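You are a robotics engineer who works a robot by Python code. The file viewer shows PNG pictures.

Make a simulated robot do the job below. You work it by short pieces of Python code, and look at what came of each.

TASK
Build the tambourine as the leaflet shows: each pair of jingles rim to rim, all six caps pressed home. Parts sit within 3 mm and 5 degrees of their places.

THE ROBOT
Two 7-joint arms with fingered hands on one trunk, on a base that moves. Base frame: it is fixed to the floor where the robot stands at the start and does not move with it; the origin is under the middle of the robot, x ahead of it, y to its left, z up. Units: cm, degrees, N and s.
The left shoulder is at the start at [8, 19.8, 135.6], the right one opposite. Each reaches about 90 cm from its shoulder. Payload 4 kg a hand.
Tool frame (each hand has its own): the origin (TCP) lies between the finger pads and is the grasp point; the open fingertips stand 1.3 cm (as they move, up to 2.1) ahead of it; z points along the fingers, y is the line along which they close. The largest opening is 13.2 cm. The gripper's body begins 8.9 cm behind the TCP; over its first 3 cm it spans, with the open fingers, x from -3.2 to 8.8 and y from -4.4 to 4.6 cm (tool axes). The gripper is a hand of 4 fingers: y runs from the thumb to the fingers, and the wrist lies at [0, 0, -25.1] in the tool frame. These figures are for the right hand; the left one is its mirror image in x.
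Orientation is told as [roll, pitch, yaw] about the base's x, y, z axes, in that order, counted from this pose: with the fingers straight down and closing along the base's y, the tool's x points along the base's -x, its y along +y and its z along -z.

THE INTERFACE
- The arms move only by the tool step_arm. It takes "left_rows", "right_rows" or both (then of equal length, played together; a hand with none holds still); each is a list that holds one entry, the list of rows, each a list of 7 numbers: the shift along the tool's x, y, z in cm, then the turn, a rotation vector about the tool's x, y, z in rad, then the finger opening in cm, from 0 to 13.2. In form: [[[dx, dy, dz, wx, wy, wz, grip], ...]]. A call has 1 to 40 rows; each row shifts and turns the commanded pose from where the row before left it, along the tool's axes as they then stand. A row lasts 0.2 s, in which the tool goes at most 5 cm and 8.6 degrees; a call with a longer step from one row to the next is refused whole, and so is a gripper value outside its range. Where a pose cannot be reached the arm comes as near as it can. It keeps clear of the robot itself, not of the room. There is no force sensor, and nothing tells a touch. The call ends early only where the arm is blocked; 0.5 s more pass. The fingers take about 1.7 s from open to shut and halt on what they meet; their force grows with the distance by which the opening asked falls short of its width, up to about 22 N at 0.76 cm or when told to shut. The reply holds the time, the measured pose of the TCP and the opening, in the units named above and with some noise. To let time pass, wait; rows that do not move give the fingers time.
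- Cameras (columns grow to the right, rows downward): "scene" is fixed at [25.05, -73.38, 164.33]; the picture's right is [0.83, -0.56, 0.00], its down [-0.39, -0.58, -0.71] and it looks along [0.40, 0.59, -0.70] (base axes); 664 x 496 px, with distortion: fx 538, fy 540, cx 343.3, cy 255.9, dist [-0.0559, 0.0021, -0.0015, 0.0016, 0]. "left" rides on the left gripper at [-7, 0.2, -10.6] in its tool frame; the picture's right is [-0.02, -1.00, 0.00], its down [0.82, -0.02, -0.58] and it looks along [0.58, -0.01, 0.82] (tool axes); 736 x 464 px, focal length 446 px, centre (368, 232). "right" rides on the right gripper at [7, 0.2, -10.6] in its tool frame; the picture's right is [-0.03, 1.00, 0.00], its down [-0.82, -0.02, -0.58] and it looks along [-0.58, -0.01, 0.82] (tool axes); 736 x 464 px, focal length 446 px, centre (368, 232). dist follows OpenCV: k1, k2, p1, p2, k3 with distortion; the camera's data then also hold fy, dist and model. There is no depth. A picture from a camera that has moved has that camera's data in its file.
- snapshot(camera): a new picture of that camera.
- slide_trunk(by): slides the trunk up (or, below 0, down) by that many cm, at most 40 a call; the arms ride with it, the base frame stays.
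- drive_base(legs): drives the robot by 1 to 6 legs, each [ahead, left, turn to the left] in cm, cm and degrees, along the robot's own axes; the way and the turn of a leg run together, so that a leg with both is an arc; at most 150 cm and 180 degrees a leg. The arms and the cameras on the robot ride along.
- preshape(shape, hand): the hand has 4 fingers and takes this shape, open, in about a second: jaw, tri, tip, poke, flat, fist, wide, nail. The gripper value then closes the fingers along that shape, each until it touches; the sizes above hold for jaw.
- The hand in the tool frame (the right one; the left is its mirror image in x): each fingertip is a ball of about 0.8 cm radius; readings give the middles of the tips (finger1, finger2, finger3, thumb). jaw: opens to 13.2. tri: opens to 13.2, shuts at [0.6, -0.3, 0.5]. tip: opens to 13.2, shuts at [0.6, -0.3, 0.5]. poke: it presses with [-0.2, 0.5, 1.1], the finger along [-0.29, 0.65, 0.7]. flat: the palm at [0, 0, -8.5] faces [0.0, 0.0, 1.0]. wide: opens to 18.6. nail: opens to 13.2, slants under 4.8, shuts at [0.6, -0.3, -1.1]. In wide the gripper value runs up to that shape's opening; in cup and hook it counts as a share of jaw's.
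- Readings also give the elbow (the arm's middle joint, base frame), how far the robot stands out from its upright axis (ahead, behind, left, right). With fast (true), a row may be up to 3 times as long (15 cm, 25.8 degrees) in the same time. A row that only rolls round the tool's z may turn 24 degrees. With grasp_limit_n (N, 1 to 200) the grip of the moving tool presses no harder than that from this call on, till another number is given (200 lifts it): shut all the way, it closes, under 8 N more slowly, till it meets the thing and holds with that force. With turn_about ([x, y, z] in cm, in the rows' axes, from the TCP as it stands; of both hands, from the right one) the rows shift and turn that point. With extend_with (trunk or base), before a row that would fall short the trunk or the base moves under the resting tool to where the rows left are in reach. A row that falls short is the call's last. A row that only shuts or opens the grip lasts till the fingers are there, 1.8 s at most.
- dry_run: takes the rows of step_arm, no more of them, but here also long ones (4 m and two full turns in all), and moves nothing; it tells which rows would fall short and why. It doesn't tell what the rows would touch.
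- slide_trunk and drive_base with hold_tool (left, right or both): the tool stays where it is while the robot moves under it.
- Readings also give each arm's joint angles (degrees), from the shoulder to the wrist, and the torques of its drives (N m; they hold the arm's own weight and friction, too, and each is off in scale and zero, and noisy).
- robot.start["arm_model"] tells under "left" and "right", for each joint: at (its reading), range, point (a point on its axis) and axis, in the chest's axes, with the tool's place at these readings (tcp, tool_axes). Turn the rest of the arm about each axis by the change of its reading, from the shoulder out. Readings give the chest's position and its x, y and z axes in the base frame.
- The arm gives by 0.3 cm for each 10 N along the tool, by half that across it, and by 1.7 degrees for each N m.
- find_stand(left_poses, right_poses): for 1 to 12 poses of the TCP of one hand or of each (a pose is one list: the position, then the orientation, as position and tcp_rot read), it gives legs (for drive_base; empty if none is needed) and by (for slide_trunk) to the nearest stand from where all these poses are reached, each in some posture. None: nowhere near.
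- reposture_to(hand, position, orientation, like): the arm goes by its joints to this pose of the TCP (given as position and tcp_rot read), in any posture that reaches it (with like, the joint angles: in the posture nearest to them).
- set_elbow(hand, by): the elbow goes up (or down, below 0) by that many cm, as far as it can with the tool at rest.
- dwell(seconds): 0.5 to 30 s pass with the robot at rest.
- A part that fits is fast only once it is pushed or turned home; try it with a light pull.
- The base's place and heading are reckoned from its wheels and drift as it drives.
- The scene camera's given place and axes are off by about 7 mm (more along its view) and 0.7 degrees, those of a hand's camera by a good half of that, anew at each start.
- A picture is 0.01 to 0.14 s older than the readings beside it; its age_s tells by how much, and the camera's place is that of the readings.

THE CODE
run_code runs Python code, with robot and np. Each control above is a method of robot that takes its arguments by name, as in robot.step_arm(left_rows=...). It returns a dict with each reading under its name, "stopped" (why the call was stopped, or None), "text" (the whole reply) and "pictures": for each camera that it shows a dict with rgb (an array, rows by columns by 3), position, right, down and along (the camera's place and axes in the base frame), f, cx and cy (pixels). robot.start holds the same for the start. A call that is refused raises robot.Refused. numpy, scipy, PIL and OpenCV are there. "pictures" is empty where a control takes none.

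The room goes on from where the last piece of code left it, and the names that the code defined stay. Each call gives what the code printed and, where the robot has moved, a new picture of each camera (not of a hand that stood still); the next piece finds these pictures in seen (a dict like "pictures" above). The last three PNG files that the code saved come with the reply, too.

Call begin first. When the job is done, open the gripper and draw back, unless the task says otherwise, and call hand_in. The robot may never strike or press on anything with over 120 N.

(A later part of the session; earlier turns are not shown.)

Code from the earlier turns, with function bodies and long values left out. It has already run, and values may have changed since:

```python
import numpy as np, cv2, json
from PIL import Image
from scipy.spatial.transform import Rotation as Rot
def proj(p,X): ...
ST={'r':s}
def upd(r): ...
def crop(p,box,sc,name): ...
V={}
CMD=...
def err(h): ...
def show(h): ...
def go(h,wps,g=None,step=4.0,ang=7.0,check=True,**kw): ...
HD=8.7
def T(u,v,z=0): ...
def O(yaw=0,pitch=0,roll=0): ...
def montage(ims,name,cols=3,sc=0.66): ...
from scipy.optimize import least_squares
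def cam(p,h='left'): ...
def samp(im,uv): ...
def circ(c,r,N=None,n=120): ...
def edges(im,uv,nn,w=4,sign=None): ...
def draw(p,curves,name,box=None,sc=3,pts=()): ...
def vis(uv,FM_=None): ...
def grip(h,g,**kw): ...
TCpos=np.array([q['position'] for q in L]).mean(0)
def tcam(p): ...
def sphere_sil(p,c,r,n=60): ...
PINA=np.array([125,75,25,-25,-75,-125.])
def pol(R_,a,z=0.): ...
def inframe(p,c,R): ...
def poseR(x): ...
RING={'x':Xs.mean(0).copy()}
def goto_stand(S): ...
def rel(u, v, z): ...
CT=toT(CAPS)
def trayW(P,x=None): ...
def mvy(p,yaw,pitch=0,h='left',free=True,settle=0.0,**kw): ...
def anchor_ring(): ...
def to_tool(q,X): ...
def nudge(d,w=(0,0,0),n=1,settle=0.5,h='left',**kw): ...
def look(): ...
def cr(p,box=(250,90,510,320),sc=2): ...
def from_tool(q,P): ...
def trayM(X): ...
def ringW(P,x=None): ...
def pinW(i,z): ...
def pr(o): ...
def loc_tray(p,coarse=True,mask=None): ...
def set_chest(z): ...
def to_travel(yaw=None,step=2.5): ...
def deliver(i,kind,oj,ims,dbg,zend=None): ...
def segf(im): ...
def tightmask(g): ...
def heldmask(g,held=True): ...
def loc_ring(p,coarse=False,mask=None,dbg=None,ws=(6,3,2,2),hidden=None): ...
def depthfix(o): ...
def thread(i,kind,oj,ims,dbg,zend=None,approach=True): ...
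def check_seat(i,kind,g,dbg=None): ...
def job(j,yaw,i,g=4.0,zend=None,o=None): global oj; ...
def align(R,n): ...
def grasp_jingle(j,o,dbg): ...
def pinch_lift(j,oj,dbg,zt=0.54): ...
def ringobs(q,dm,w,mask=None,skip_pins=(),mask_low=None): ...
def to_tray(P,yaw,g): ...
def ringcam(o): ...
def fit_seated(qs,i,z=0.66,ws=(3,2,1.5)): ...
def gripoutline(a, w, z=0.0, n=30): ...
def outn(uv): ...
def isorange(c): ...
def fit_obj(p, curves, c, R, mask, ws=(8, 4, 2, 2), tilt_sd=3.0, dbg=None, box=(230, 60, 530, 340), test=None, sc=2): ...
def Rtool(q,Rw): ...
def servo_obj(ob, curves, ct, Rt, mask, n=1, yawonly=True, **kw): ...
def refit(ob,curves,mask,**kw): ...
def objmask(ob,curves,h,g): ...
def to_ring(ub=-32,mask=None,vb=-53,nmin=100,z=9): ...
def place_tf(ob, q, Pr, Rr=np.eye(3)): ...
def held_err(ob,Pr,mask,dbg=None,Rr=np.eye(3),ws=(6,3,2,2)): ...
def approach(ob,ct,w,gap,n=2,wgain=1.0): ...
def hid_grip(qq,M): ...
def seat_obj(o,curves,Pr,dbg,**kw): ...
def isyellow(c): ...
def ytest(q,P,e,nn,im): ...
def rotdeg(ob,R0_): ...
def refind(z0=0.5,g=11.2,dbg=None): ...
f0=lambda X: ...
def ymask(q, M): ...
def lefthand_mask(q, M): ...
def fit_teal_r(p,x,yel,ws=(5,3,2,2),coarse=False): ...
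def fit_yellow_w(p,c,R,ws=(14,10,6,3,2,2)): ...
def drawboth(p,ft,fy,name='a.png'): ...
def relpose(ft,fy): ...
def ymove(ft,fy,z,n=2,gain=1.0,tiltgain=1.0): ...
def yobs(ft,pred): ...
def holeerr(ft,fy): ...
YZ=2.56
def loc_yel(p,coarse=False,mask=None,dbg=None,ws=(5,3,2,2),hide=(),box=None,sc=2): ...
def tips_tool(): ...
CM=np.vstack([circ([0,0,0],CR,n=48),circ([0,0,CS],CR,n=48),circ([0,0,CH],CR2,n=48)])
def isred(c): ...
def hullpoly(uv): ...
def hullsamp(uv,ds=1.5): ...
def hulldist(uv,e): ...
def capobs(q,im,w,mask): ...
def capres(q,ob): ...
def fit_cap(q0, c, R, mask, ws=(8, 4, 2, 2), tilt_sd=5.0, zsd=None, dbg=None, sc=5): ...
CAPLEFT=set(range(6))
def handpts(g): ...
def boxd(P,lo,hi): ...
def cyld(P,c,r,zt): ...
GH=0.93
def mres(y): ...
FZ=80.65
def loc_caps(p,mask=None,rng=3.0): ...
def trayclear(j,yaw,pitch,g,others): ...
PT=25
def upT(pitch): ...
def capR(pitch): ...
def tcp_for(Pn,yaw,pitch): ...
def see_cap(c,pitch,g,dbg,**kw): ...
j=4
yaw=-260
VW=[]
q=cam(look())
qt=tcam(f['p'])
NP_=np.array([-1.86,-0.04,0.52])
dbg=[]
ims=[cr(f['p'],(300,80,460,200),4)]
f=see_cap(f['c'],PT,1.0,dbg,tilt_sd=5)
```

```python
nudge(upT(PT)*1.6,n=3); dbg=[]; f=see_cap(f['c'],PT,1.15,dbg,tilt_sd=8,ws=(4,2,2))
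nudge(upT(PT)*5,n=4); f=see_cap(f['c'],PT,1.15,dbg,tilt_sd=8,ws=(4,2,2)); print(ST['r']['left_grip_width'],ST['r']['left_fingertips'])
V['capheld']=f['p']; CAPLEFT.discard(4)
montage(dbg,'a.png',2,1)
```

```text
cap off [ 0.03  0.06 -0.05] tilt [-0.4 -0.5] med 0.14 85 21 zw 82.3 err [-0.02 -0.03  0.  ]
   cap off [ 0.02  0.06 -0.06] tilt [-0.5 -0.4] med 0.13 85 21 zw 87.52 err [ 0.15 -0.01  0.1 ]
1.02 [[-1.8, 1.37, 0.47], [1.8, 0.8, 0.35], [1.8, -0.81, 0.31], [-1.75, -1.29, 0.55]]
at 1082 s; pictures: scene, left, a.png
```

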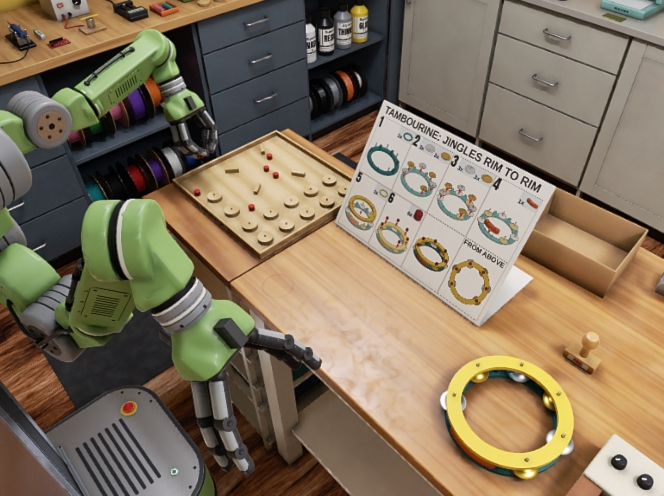

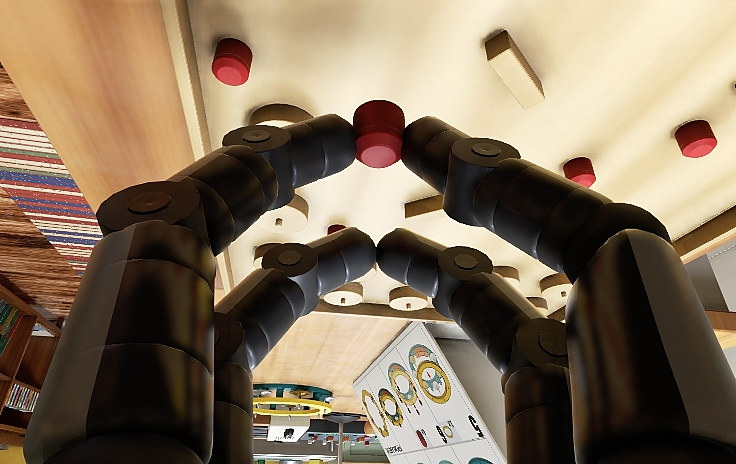

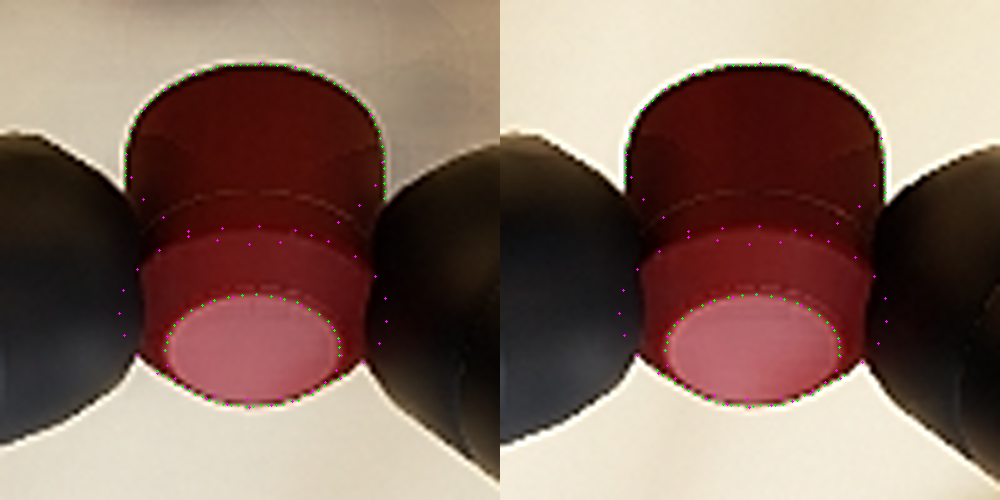

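```python
def capmask(f):
    M=(tightmask(1.15)|tightmask(0.0)).astype(np.uint8); qt=tcam(f['p'])
    cv2.fillConvexPoly(M,cv2.convexHull(proj(qt,f['c']+CM@f['R'].T).round().astype(np.int32)),1)
    return cv2.dilate(M,np.ones((7,7),np.uint8))
def travel2(yaw,pitch,step=2.5):
    p=CMD['left'][0]
    if p[2]<89.5: go('left',[(np.r_[p[:2],90],None)],step=1.5)
    mvy(rel(55,10,91.5),yaw,pitch,step=step,ang=6)
travel2(-180,PT)
goto_stand(T(-41,-53))
i=0
mvy(tcp_for(pinW(i,3.42+GH+5),-180,PT),-180,PT,step=2.5,settle=0.6)
dbg=[]; f=see_cap(f['c'],PT,1.15,None,tilt_sd=8,ws=(4,2,2)); CMK=capmask(f)
o=loc_yel(f['p'],True,CMK,dbg=dbg); pr(o); Image.fromarray(dbg[0]).save('a.png'); show('left')
```

```text
cap off [ 0.01  0.05 -0.09] tilt [ 1.  -0.2] med 0.14 67 17 zw 89.02 err [0.03 0.07 0.02]
{'d': array([-1.08, -0.25,  0.04, -0.  , -0.  , -0.77]), 'med': 0.18, 'n': 118, 'nh': 16}
left [70.34, -34.59, 91.35] [0.3, 24.9, -162.5] err [0.03 0.07 0.02] [-0.14  0.01 -0.06] grip 0.95 j [-25.5, -23.9, 86.5, 47.3, 23.0, -105.2, -33.1] t 1093.4
at 1093 s; pictures: scene, right, left, a.png
```

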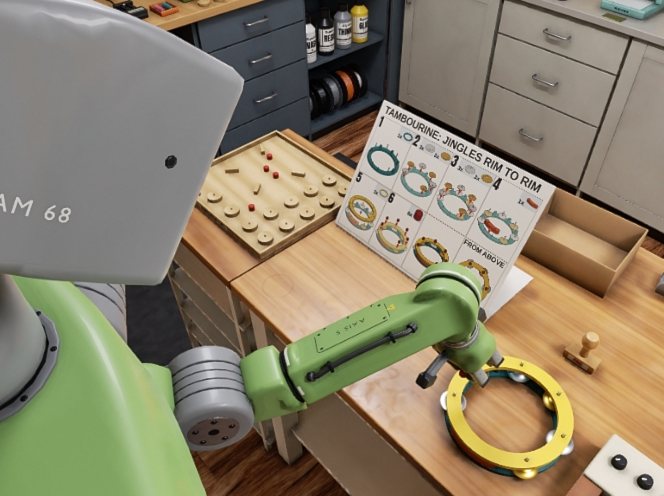

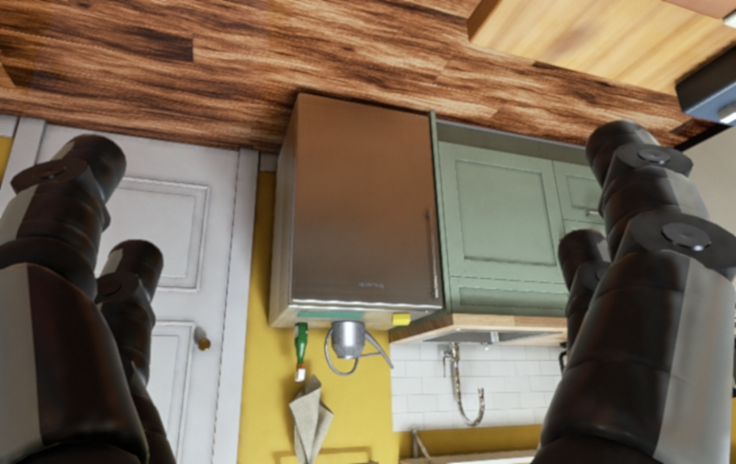

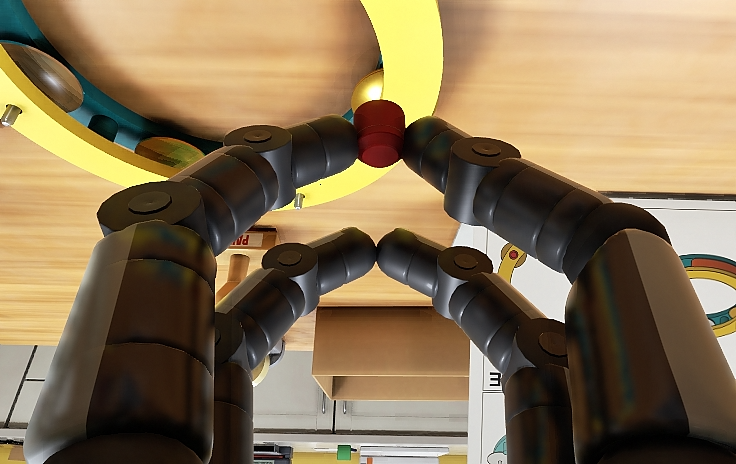

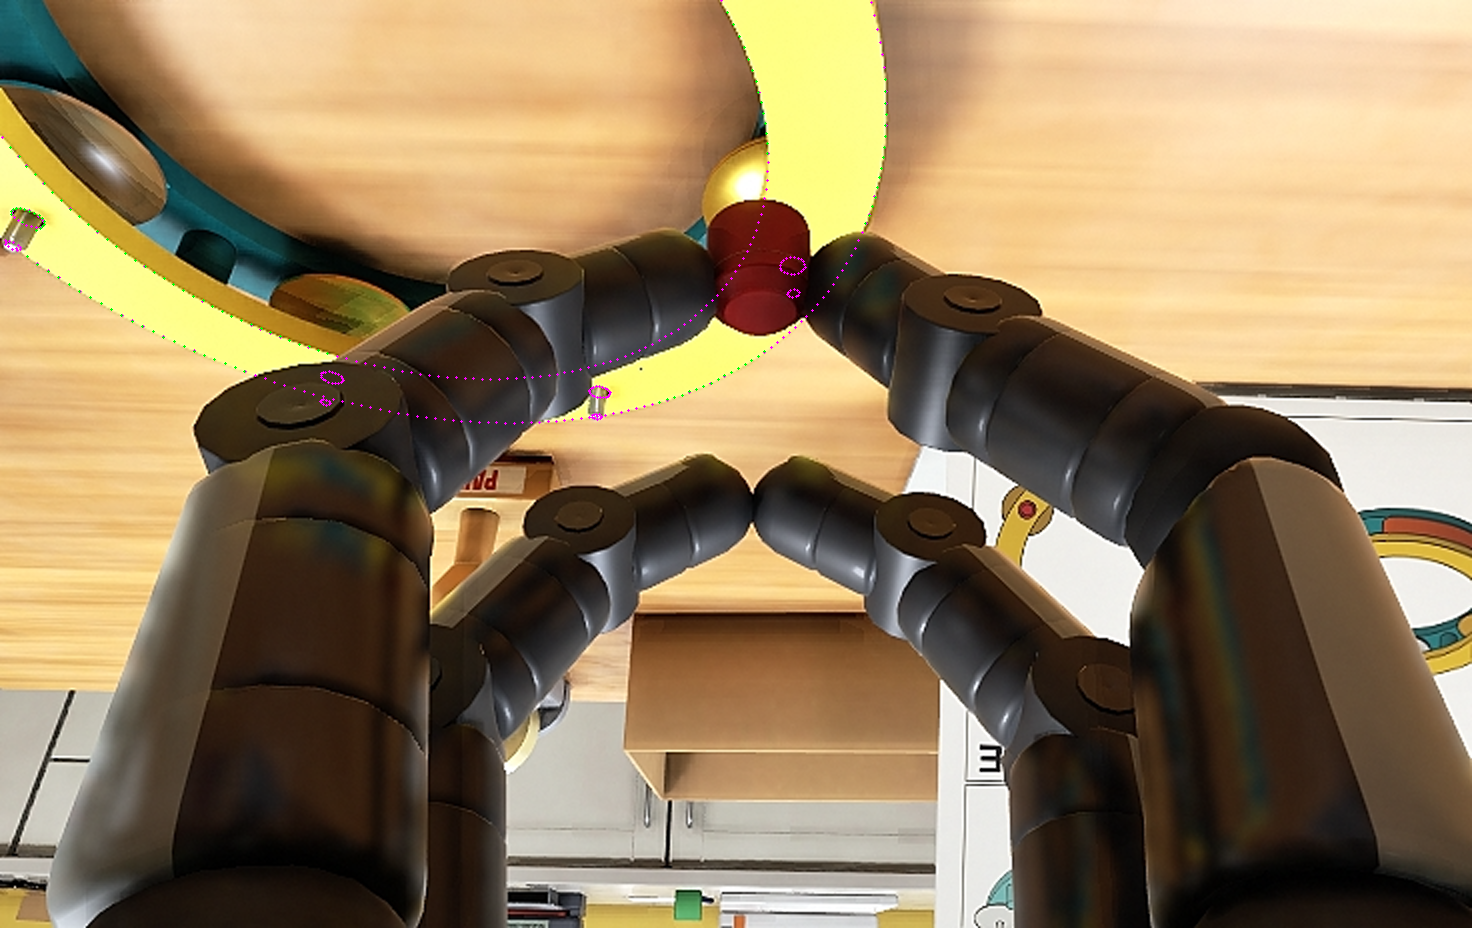

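```python
anchor_ring(); print(HD)
PM=np.vstack([circ([0,0,0.0],0.25,n=32),circ([0,0,0.66],0.25,n=32),circ([0,0,0.86],0.14,n=32)])
def fit_pin(q,c,mask,ws=(5,2,2)):
    # q in the ring frame; c = foot of the pin on the yellow top; gives the sideways and lengthwise shift
    im=q['rgb']; x=np.zeros(2); n=0
    for w in ws:
        qq=inframe(q,c+np.r_[x,0],np.eye(3)); uv,nn=hullsamp(proj(qq,PM),1.0); e,g=edges(im,uv,nn,w,sign=(1,1,-1.5)); a=samp(im,(e-2*nn)[None])[0]; b=samp(im,(e+2.5*nn)[None])[0]
        foot=proj(qq,[0,0,0.]); top=proj(qq,[0,0,0.86]); ax=(top-foot)/np.linalg.norm(top-foot)
        ok=(g>8)&vis(uv,mask)&isyellow(b)&(((uv-foot)@ax)>5); n=int(ok.sum())
        if n<8: return None,n,e[ok]
        so=least_squares(lambda y:np.r_[hulldist(proj(inframe(q,c+np.r_[y,0],np.eye(3)),PM),e[ok]),y/0.06],x,loss='soft_l1',f_scale=0.5); x=so.x
    return x,n,e[ok]
def see_pin(f,i,dbg=None,ws=(6,3,2,2),capws=(4,2,2),pitch=None):
    pitch=PT if pitch is None else pitch
    p=look(); qt=tcam(p); f2=fit_cap(qt,f['c'],f['R'],tightmask(1.15),tilt_sd=4,ws=capws); f2['p']=p
    M=capmask(f2); o=loc_yel(p,False,M,ws=ws); q=o['q']; Rr=poseR(RING['x'])[1]; qr=inframe(q,*poseR(RING['x']))
    px,pn,pe=fit_pin(qr,pol(9.24,PINA[i],YZ),M)
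    if px is not None and pn>25: POFF[i]=px
    tipT=to_tool(q,ringW(pol(9.24,PINA[i],3.42)+np.r_[POFF.get(i,np.zeros(2)),0])); Rt=Rtool(q,Rr); up=Rt[:,2]; yy=np.array([0,1.,0]); xx=np.cross(yy,up); xx/=np.linalg.norm(xx); B=np.c_[xx,np.cross(up,xx),up]
    f2['B']=B; f2['e']=(tipT-f2['c'])@B; f2['tilt']=np.degrees(np.cross([0,0,1.],B.T@f2['R'][:,2]))[:2]; f2['slip']=(f2['c']-f['c'])@B; f2['o']=o
    print('   pin-cap',f2['e'],'captilt',np.round(f2['tilt'],1),'slip',f2['slip'],'cap',f2['med'],f2['n'],'| ring d',o['d'][[0,1,2,5]],o['med'],o['n'],o['nh'],'| pin',None if px is None else np.round(px,2),pn,'err',err('left')[0])
    if dbg is not None:
        pinT=np.array([to_tool(q,ringW(pol(9.24,PINA[i],YZ)+np.r_[POFF.get(i,np.zeros(2)),0]+k)) for k in PM[::4]])
        dbg.append(draw(qt,[f2['c']+CM[::4]@f2['R'].T,pinT],None,(310,10,450,180),3.5,pts=pe))
    return f2
POFF={}
def step_to(f,h,n=2,gain=1.0,settle=0.5):
    d=f['e'].copy(); d[:2]*=gain; d[2]+=h; nudge(f['B']@d,n=n,settle=settle)
mvy(tcp_for(pinW(i,3.42+GH+2.2),-180,PT),-180,PT,step=1.5,settle=0.6); dbg=[]
f=see_pin(f,i,dbg); step_to(f,1.0); f=see_pin(f,i,dbg)
montage(dbg,'a.png',2,1)
```

```text
16.727219267899056
   pin-cap [-0.27  0.03 -2.15] captilt [ 1.  -0.3] slip [0.01 0.   0.01] cap 0.13 85 | ring d [ 0.06  0.03 -0.07 -0.04] 0.12 133 43 | pin [ 0.03 -0.06] 43 err [-0.07 -0.   -0.02]
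   pin-cap [ 0.05 -0.09 -1.03] captilt [ 1.1 -0.3] slip [ 0. -0.  0.] cap 0.12 82 | ring d [-0.11  0.01  0.05 -0.11] 0.12 109 28 | pin [ 0.04 -0.06] 46 err [0.18 0.04 0.12]
at 1096 s; pictures: scene, left, a.png
```

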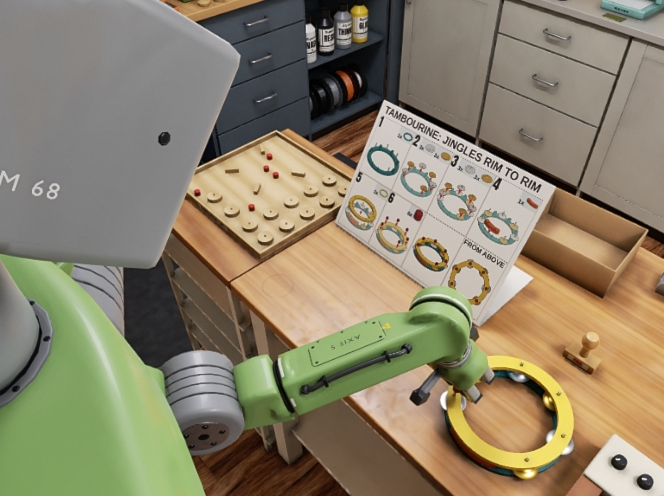

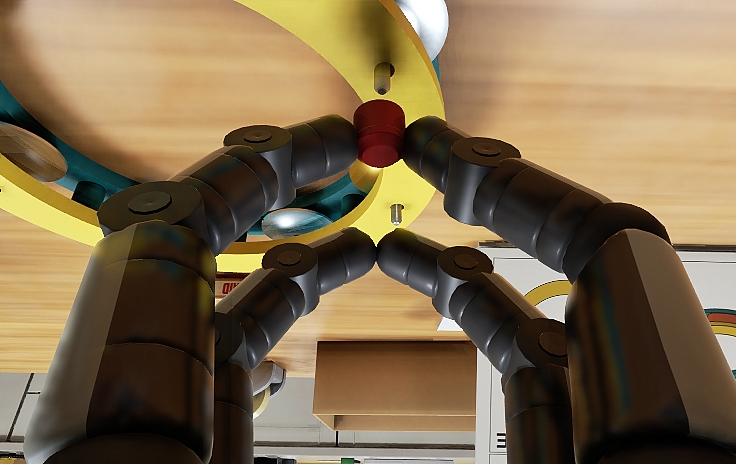

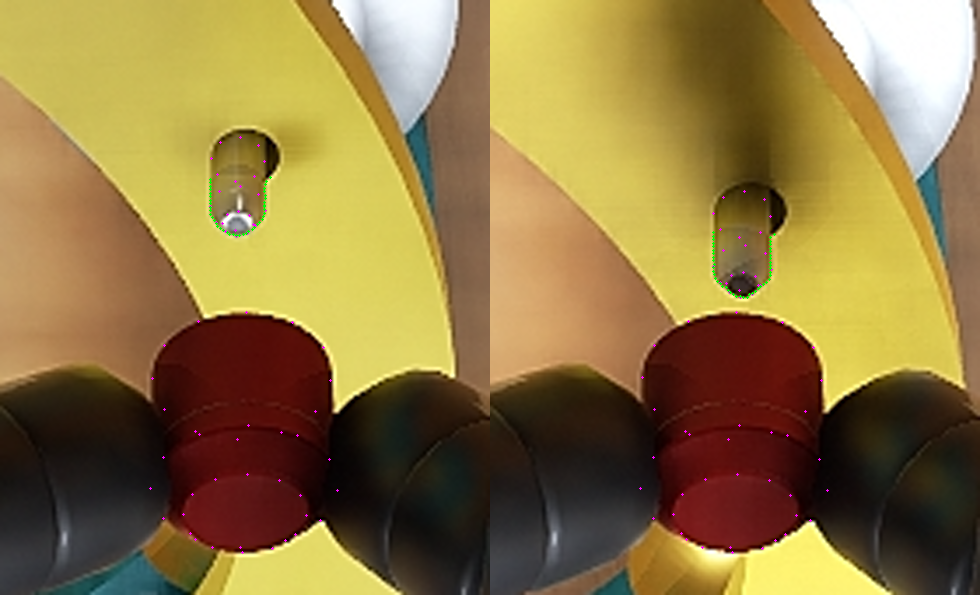

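```python
EB=np.array([0.04,0,0.03])
def step_to(f,h,n=2,gain=1.0,settle=0.5):
    d=f['e']+EB; d[:2]*=gain; d[2]+=h; nudge(f['B']@d,n=n,settle=settle)
dbg=[]
step_to(f,0.5); f=see_pin(f,i,dbg)
step_to(f,0.18,gain=0.8); f=see_pin(f,i,dbg)
for k in range(3):
    if np.linalg.norm((f['e']+EB)[:2])<0.07: break
    step_to(f,0.18,gain=0.7); f=see_pin(f,i,dbg)
montage(dbg,'a.png',3,1)
```

```text
pin-cap [-0.13 -0.06 -0.55] captilt [ 0.9 -0.1] slip [0.03 0.   0.03] cap 0.11 83 | ring d [ 0.16  0.1  -0.07 -0.02] 0.11 93 19 | pin [ 0.   -0.07] 9 err [ 0.06 -0.04  0.1 ]
   pin-cap [-0.15 -0.   -0.17] captilt [ 1.  -0.1] slip [0.02 0.   0.01] cap 0.14 80 | ring d [-0.07 -0.21  0.14  0.  ] 0.15 72 0 | pin None 0 err [-0.07 -0.    0.08]
   pin-cap [-0.05  0.06 -0.2 ] captilt [ 0.9 -0.2] slip [-0.01 -0.   -0.01] cap 0.11 82 | ring d [ 0.12  0.05  0.01 -0.  ] 0.12 71 0 | pin None 0 err [-0.08  0.    0.02]
at 1100 s; pictures: scene, left, a.png
```

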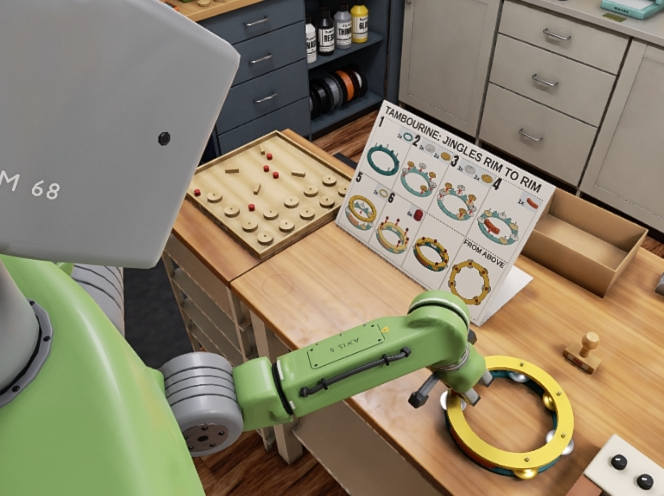

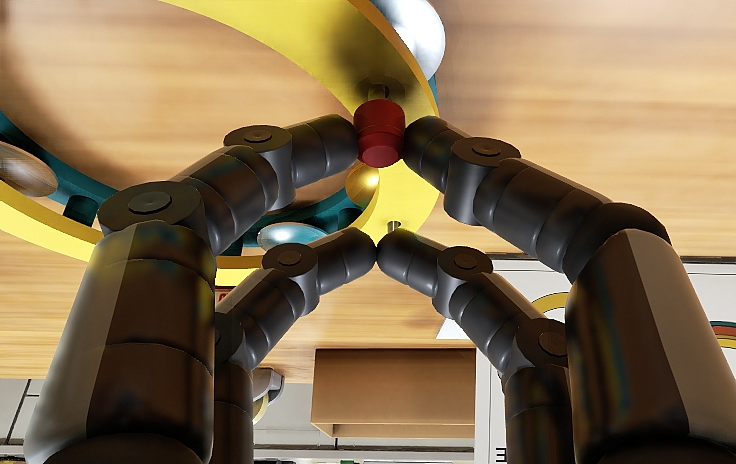

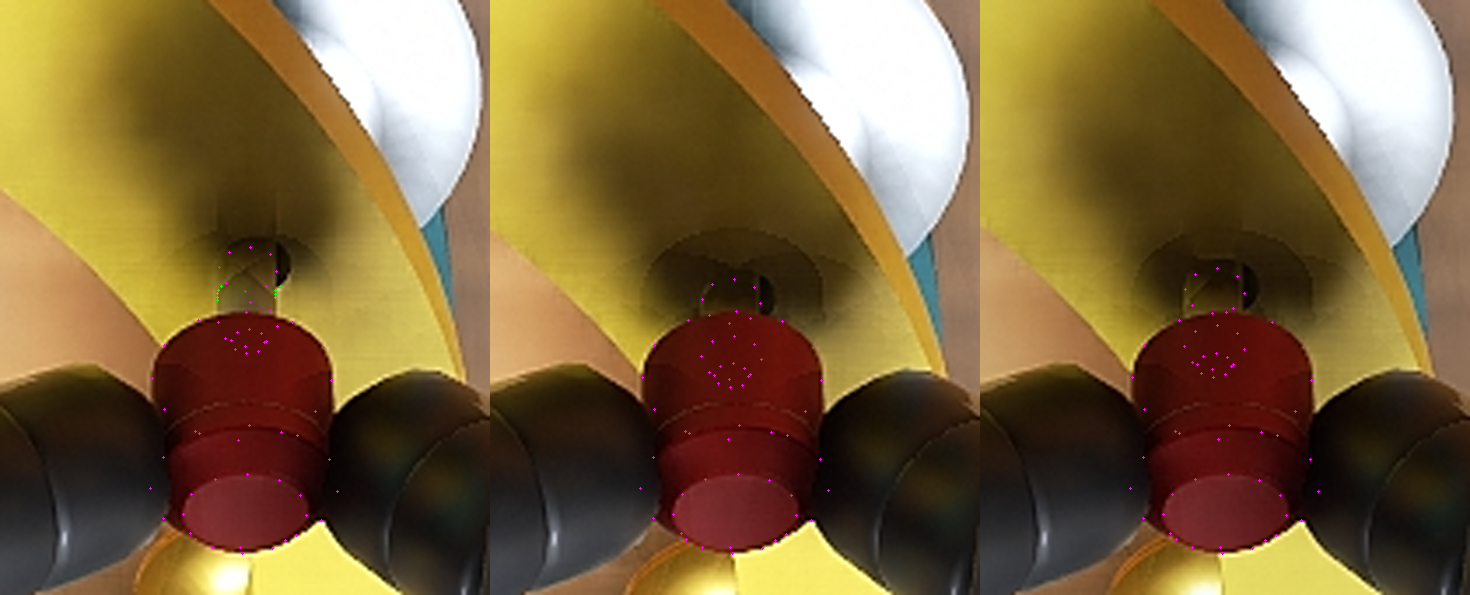

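```python
def isyellow(c): return (c[...,1]>1.35*c[...,2]+8)&(c[...,0]>1.35*c[...,2]+8)&(c[...,1]>0.81*c[...,0])&(c[...,1]>35)
dbg=[]; f0=f
step_to(f,-0.15,gain=0.7); f=see_pin(f,i,dbg)
if np.linalg.norm(f['slip'])<0.1 and np.linalg.norm(f['tilt'])<4:
    step_to(f,-0.42,gain=0.7); f=see_pin(f,i,dbg)
montage(dbg,'a.png',2,1); print(ST['r']['left_grip_width'],ST['r']['left_fingertips'],ST['r']['left_joint torques'])
```

```text
pin-cap [-0.17  0.06  0.02] captilt [ 2.7 -5.1] slip [0.13 0.05 0.06] cap 0.14 84 | ring d [-0.22  0.05 -0.11 -0.  ] 0.14 69 0 | pin None 0 err [-0.1   0.09  0.19]
0.95 [[-1.76, 1.3, 0.54], [1.8, 0.8, 0.35], [1.8, -0.81, 0.31], [-1.79, -1.3, 0.55]] [1.23, 9.56, 11.19, 4.84, -0.25, 0.04, -0.12]
at 1101 s; pictures: scene, a.png
```

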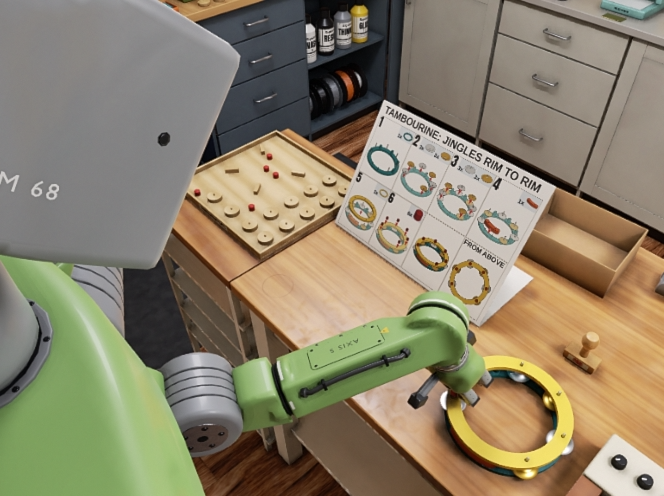

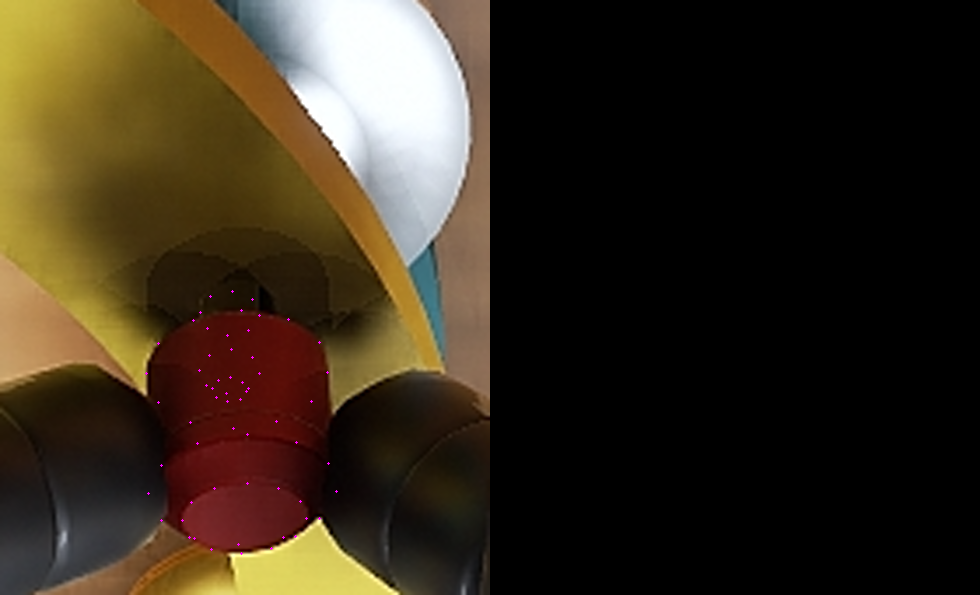

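```python
p=f['p']; dbg=[]; xk=RING['x'].copy(); M=capmask(f)
o=loc_yel(p,False,M,dbg=dbg,ws=(8,6,3,2,2),sc=2); pr(o); print(np.sqrt(np.diag(o['C']))*0.3)
I=dbg[0].copy(); I[cv2.Canny(cv2.resize(M,None,fx=2,fy=2)*255,50,100)>0]=(0,255,255)
Image.fromarray(I[:640,:1100]).resize((1650,960),Image.BICUBIC).save('a.png')
g=(255*(p['rgb']/255.)**0.5).astype(np.uint8); crop(g,(330,60,430,180),8,'b.png')
```

```text
{'d': array([-0.,  0.,  0.,  0.,  0., -0.]), 'med': 0.14, 'n': 69, 'nh': 0}
[0.01 0.   0.01 0.02 0.02 0.09]
at 1101 s; pictures: a.png, b.png
```

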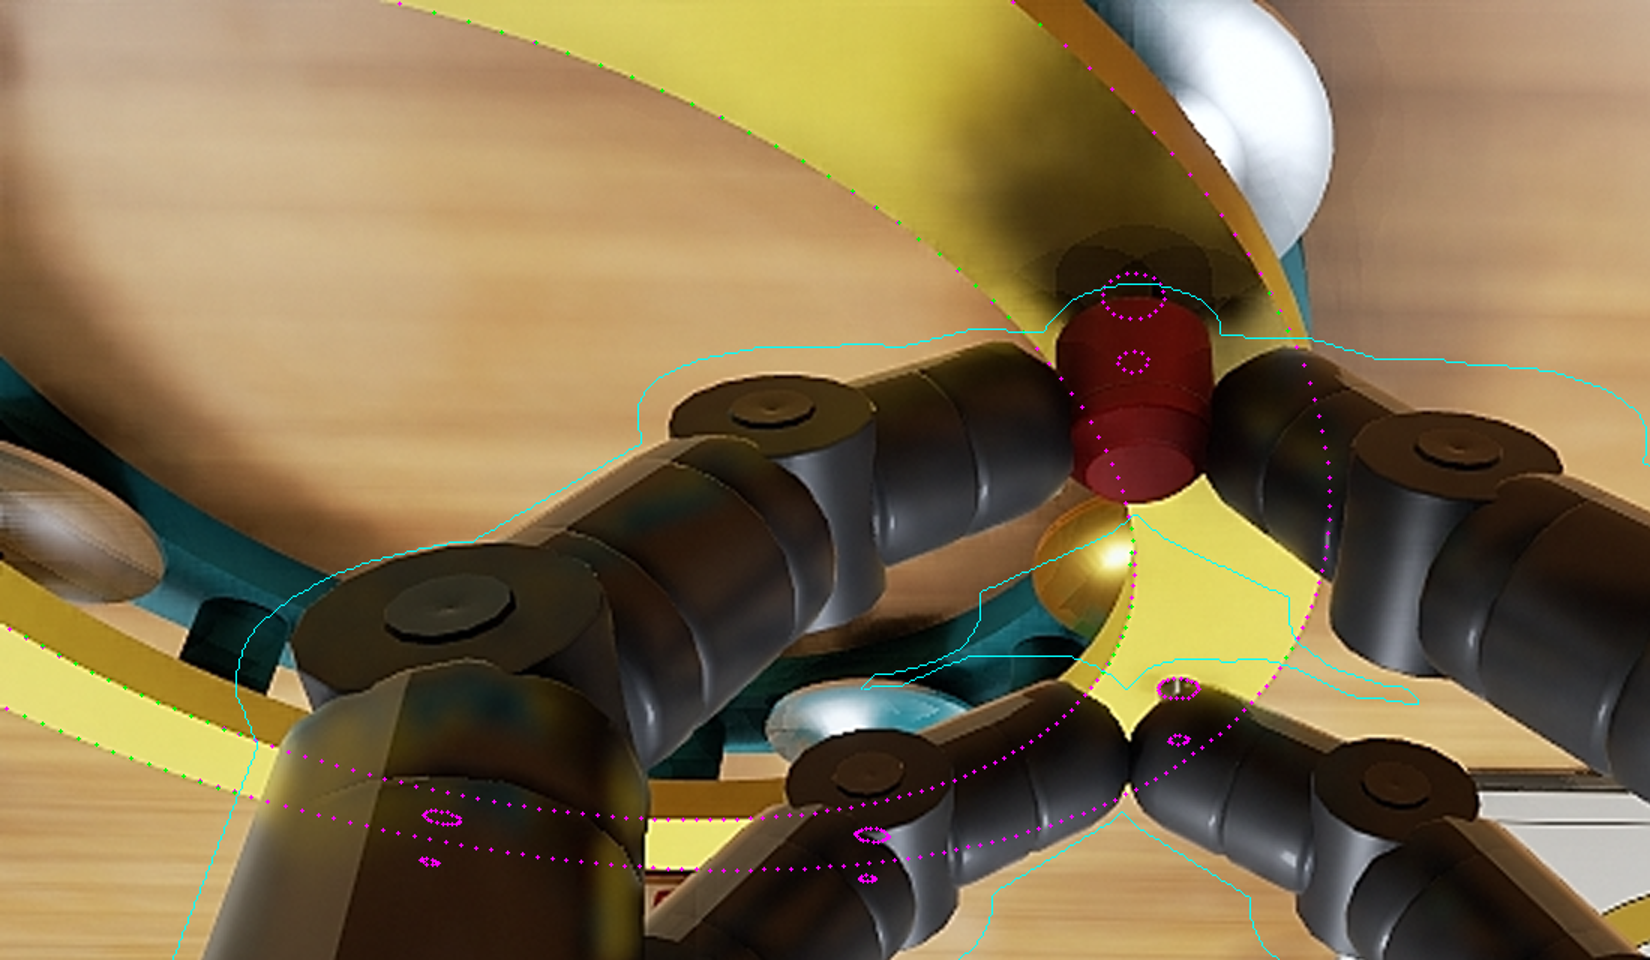

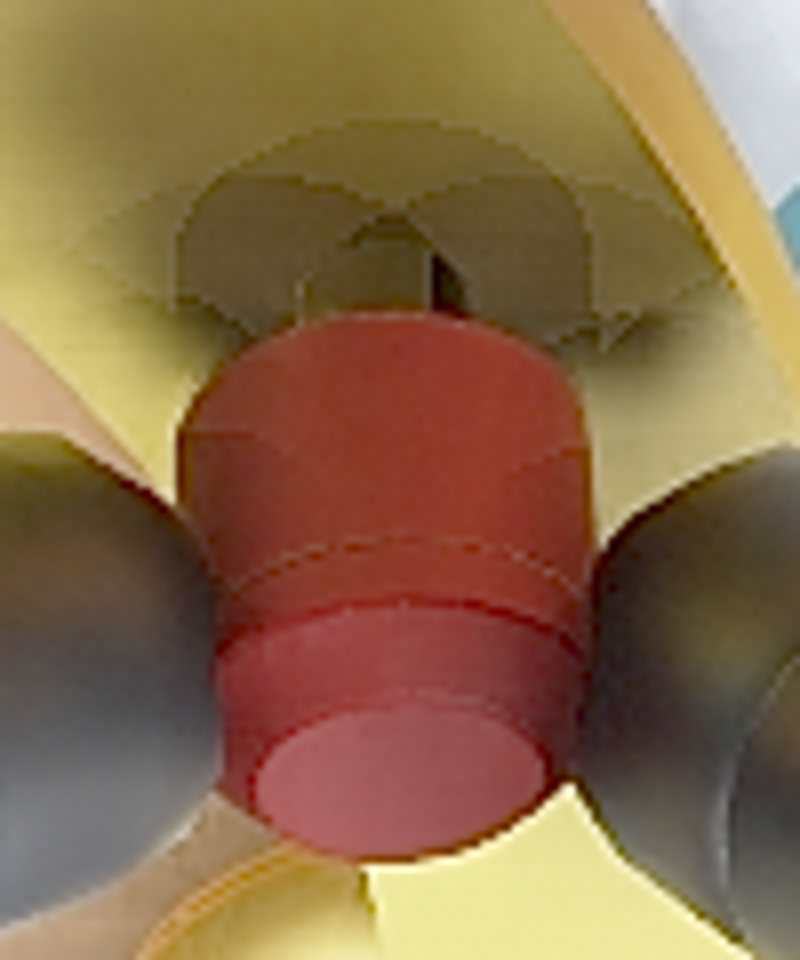

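```python
dbg=[]
nudge(f['B']@[0,0,0.7],n=2); f=see_pin(f,i,dbg)
def see_spot(f,Pr,g=1.15,dbg=None,tilt_sd=4,ws=(6,3,2,2),capws=(4,2,2)):
    p=look(); qt=tcam(p); f2=fit_cap(qt,f['c'],f['R'],tightmask(g),tilt_sd=tilt_sd,ws=capws,dbg=dbg); f2['p']=p
    M=capmask(f2) if g<1.5 else (capmask(f2)|tightmask(g)); o=loc_yel(p,False,M,ws=ws); q=o['q']; Rr=poseR(RING['x'])[1]
    tipT=to_tool(q,ringW(Pr)); up=Rtool(q,Rr)[:,2]; xx=np.cross([0,1.,0],up); xx/=np.linalg.norm(xx); B=np.c_[xx,np.cross(up,xx),up]
    f2['B']=B; f2['e']=(tipT-f2['c'])@B; f2['tilt']=np.degrees(np.cross([0,0,1.],B.T@f2['R'][:,2]))[:2]; f2['slip']=(f2['c']-f['c'])@B; f2['o']=o
    print('   spot-cap',f2['e'],'captilt',np.round(f2['tilt'],1),'slip',f2['slip'],'cap',f2['med'],f2['n'],'| ring d',o['d'][[0,1,2,5]],o['med'],o['n'],o['nh'],'err',err('left')[0]); return f2
SP=pol(9.24,152,YZ)
f=see_spot(f,SP); nudge(f['B']@np.r_[f['e'][:2],0],n=4); f=see_spot(f,SP)
step_to(f,0.5,n=3); f=see_spot(f,SP,dbg=dbg)
montage([dbg[0][:490],cv2.resize(dbg[1],(490,490))],'a.png',2,1)
```

```text
pin-cap [-0.01  0.1  -0.49] captilt [ 1.  -0.7] slip [-0.13 -0.04 -0.06] cap 0.13 83 | ring d [ 0.2  -0.03 -0.05 -0.08] 0.14 94 19 | pin [-0.   -0.07] 14 err [-0.02  0.11 -0.03]
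   spot-cap [ 3.02  3.14 -1.35] captilt [ 1.  -0.7] slip [-0. -0. -0.] cap 0.14 82 | ring d [ 0.    0.   -0.   -0.01] 0.15 94 19 err [-0.02  0.11 -0.03]
   spot-cap [ 0.06 -0.05 -1.36] captilt [-1.8 -1. ] slip [-0.03  0.05 -0.05] cap 0.11 67 | ring d [-0.15  0.1   0.03  0.14] 0.12 170 29 err [ 0.04  0.19 -0.08]
   spot-cap [-0.    0.04 -0.49] captilt [-1.2 -0.9] slip [ 0.03 -0.03  0.02] cap 0.12 80 | ring d [ 0.06 -0.02  0.11 -0.11] 0.13 190 41 err [ 0.11  0.11 -0.08]
at 1106 s; pictures: scene, left, a.png
```

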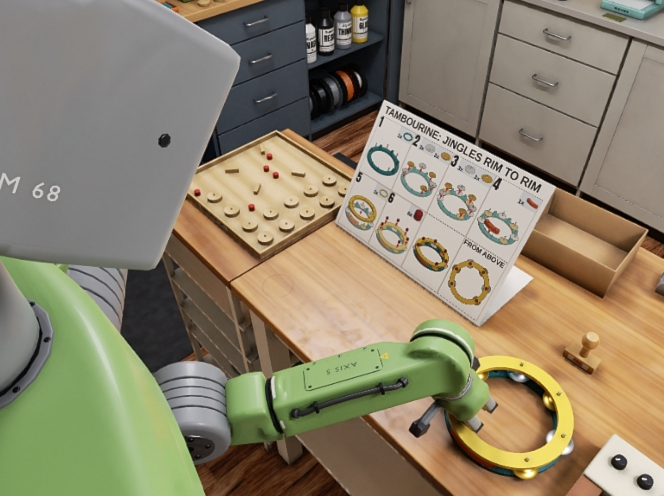

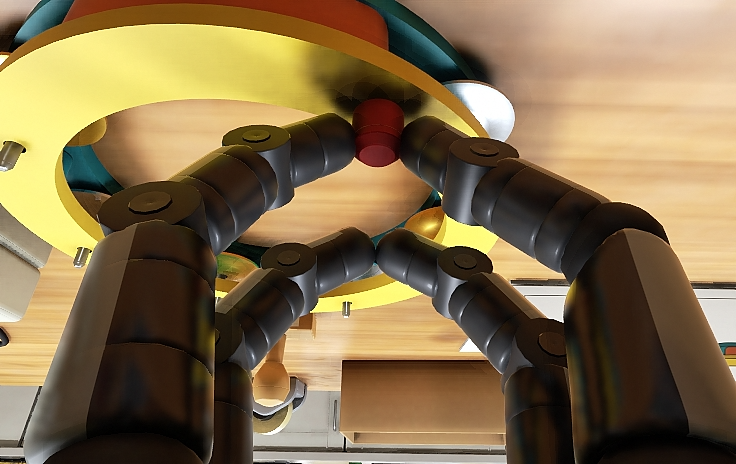

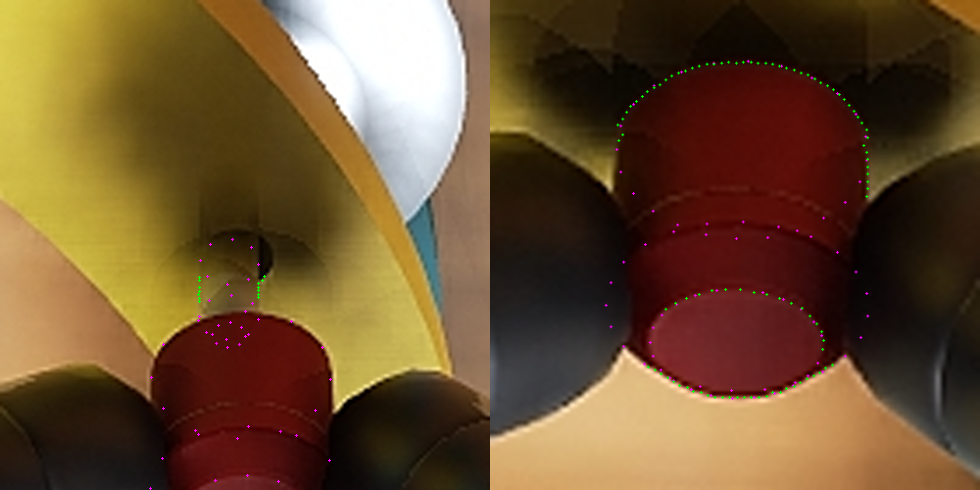

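```python
dbg=[]
step_to(f,0.15,n=2); f=see_spot(f,SP,dbg=dbg)
step_to(f,-0.06,n=2); f=see_spot(f,SP,dbg=dbg)
if f['e'][2]<-0.12: step_to(f,-0.08,n=2); f=see_spot(f,SP,dbg=dbg)
print('release'); grip('left',2.4,grasp_limit_n=4); upd(robot.dwell(seconds=0.6)); f=see_spot(f,SP,2.4,dbg,tilt_sd=5); print(ST['r']['left_grip_width'])
f2=see_spot(f,SP,2.4,None,tilt_sd=0.05)
montage(dbg,'a.png',3,0.9)
```

```text
spot-cap [-0.11  0.03 -0.19] captilt [-0.1 -0.7] slip [-0.01 -0.02 -0.01] cap 0.19 78 | ring d [-0.03  0.01 -0.02 -0.02] 0.13 188 41 err [ 0.    0.12 -0.02]
   spot-cap [-0.1   0.08 -0.2 ] captilt [-0.3  0.4] slip [ 0.04 -0.02  0.13] cap 0.17 76 | ring d [ 0.1  -0.07  0.08  0.03] 0.13 179 34 err [0.09 0.28 0.04]
   spot-cap [-0.   -0.03 -0.2 ] captilt [-0.3  0.1] slip [ 0.02 -0.    0.04] cap 0.19 70 | ring d [-0.05  0.08 -0.1   0.16] 0.13 185 36 err [0.16 0.18 0.28]
release
   spot-cap [ 0.04  0.25 -0.19] captilt [-0.4  0.3] slip [-0.09 -0.1   0.1 ] cap 0.16 109 | ring d [ 0.15 -0.17  0.02  0.15] 0.13 168 27 err [0.01 0.15 0.03]
2.24
   spot-cap [ 0.04  0.25 -0.19] captilt [-0.4  0.3] slip [0.01 0.   0.01] cap 0.14 113 | ring d [-0.  0.  0.  0.] 0.13 166 27 err [0.01 0.15 0.03]
at 1112 s; pictures: scene, left, a.png
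```

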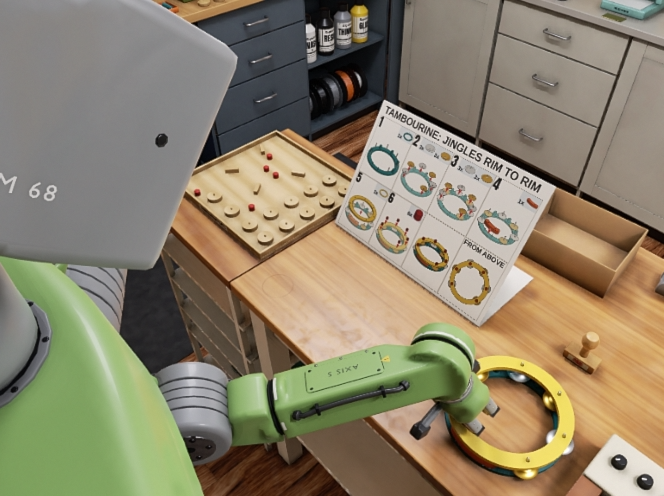

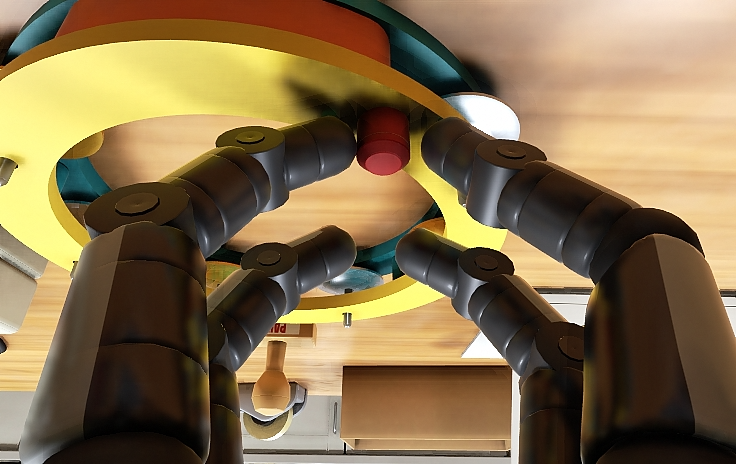

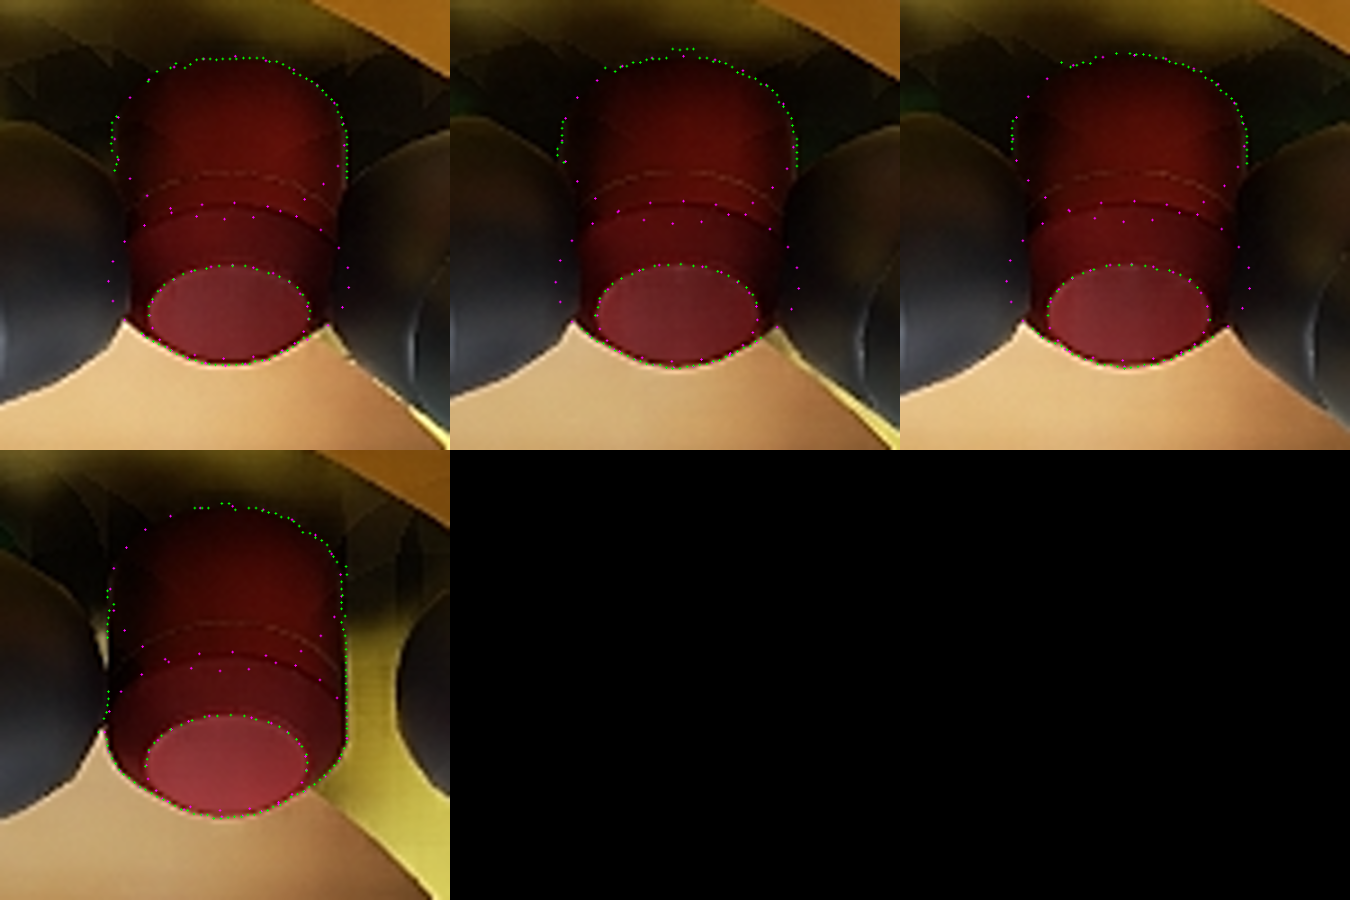

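```python
k_=1.022; CR,CH,CS,CR2=0.735*k_,1.41*k_,1.16*k_,0.48*k_; FZ=80.5
CM=np.vstack([circ([0,0,0],CR,n=48),circ([0,0,CS],CR,n=48),circ([0,0,CH],CR2,n=48)]); CTOP=circ([0,0,CH],CR2,n=40)
EB=np.zeros(3); dbg=[]
f['c']=TCpos+(f['c']-TCpos)*k_
f=see_spot(f,SP,2.4,dbg,tilt_sd=1)
d=f['B']@[0,-0.1,0.45]; nudge(d,n=2); f['c']=f['c']-d; f=see_spot(f,SP,2.4,dbg,tilt_sd=1,capws=(8,4,2,2)); print(ST['r']['left_fingertips'])
f=see_cap(f['c'],PT,2.4,dbg,tilt_sd=0.3)
montage(dbg,'a.png',3,0.9)
```

```text
spot-cap [0.25 0.26 0.  ] captilt [-0.2  0.3] slip [0.01 0.   0.01] cap 0.15 119 | ring d [ 0.   -0.   -0.    0.01] 0.13 167 26 err [0.01 0.15 0.03]
   spot-cap [0.25 0.26 0.  ] captilt [-0.4  0.5] slip [-0.09 -0.07  0.18] cap 0.13 121 | ring d [-0.03  0.16 -0.08  0.08] 0.13 171 29 err [-0.04  0.04  0.1 ]
[[-1.81, 1.99, 0.48], [1.81, 1.96, 0.52], [1.73, -2.0, 0.47], [-1.97, -1.97, 0.54]]
   cap off [-0.3  -0.04 -0.29] tilt [-0.2  0.1] med 0.14 119 21 zw 83.21 err [-0.04  0.04  0.1 ]
at 1113 s; pictures: scene, left, a.png
```

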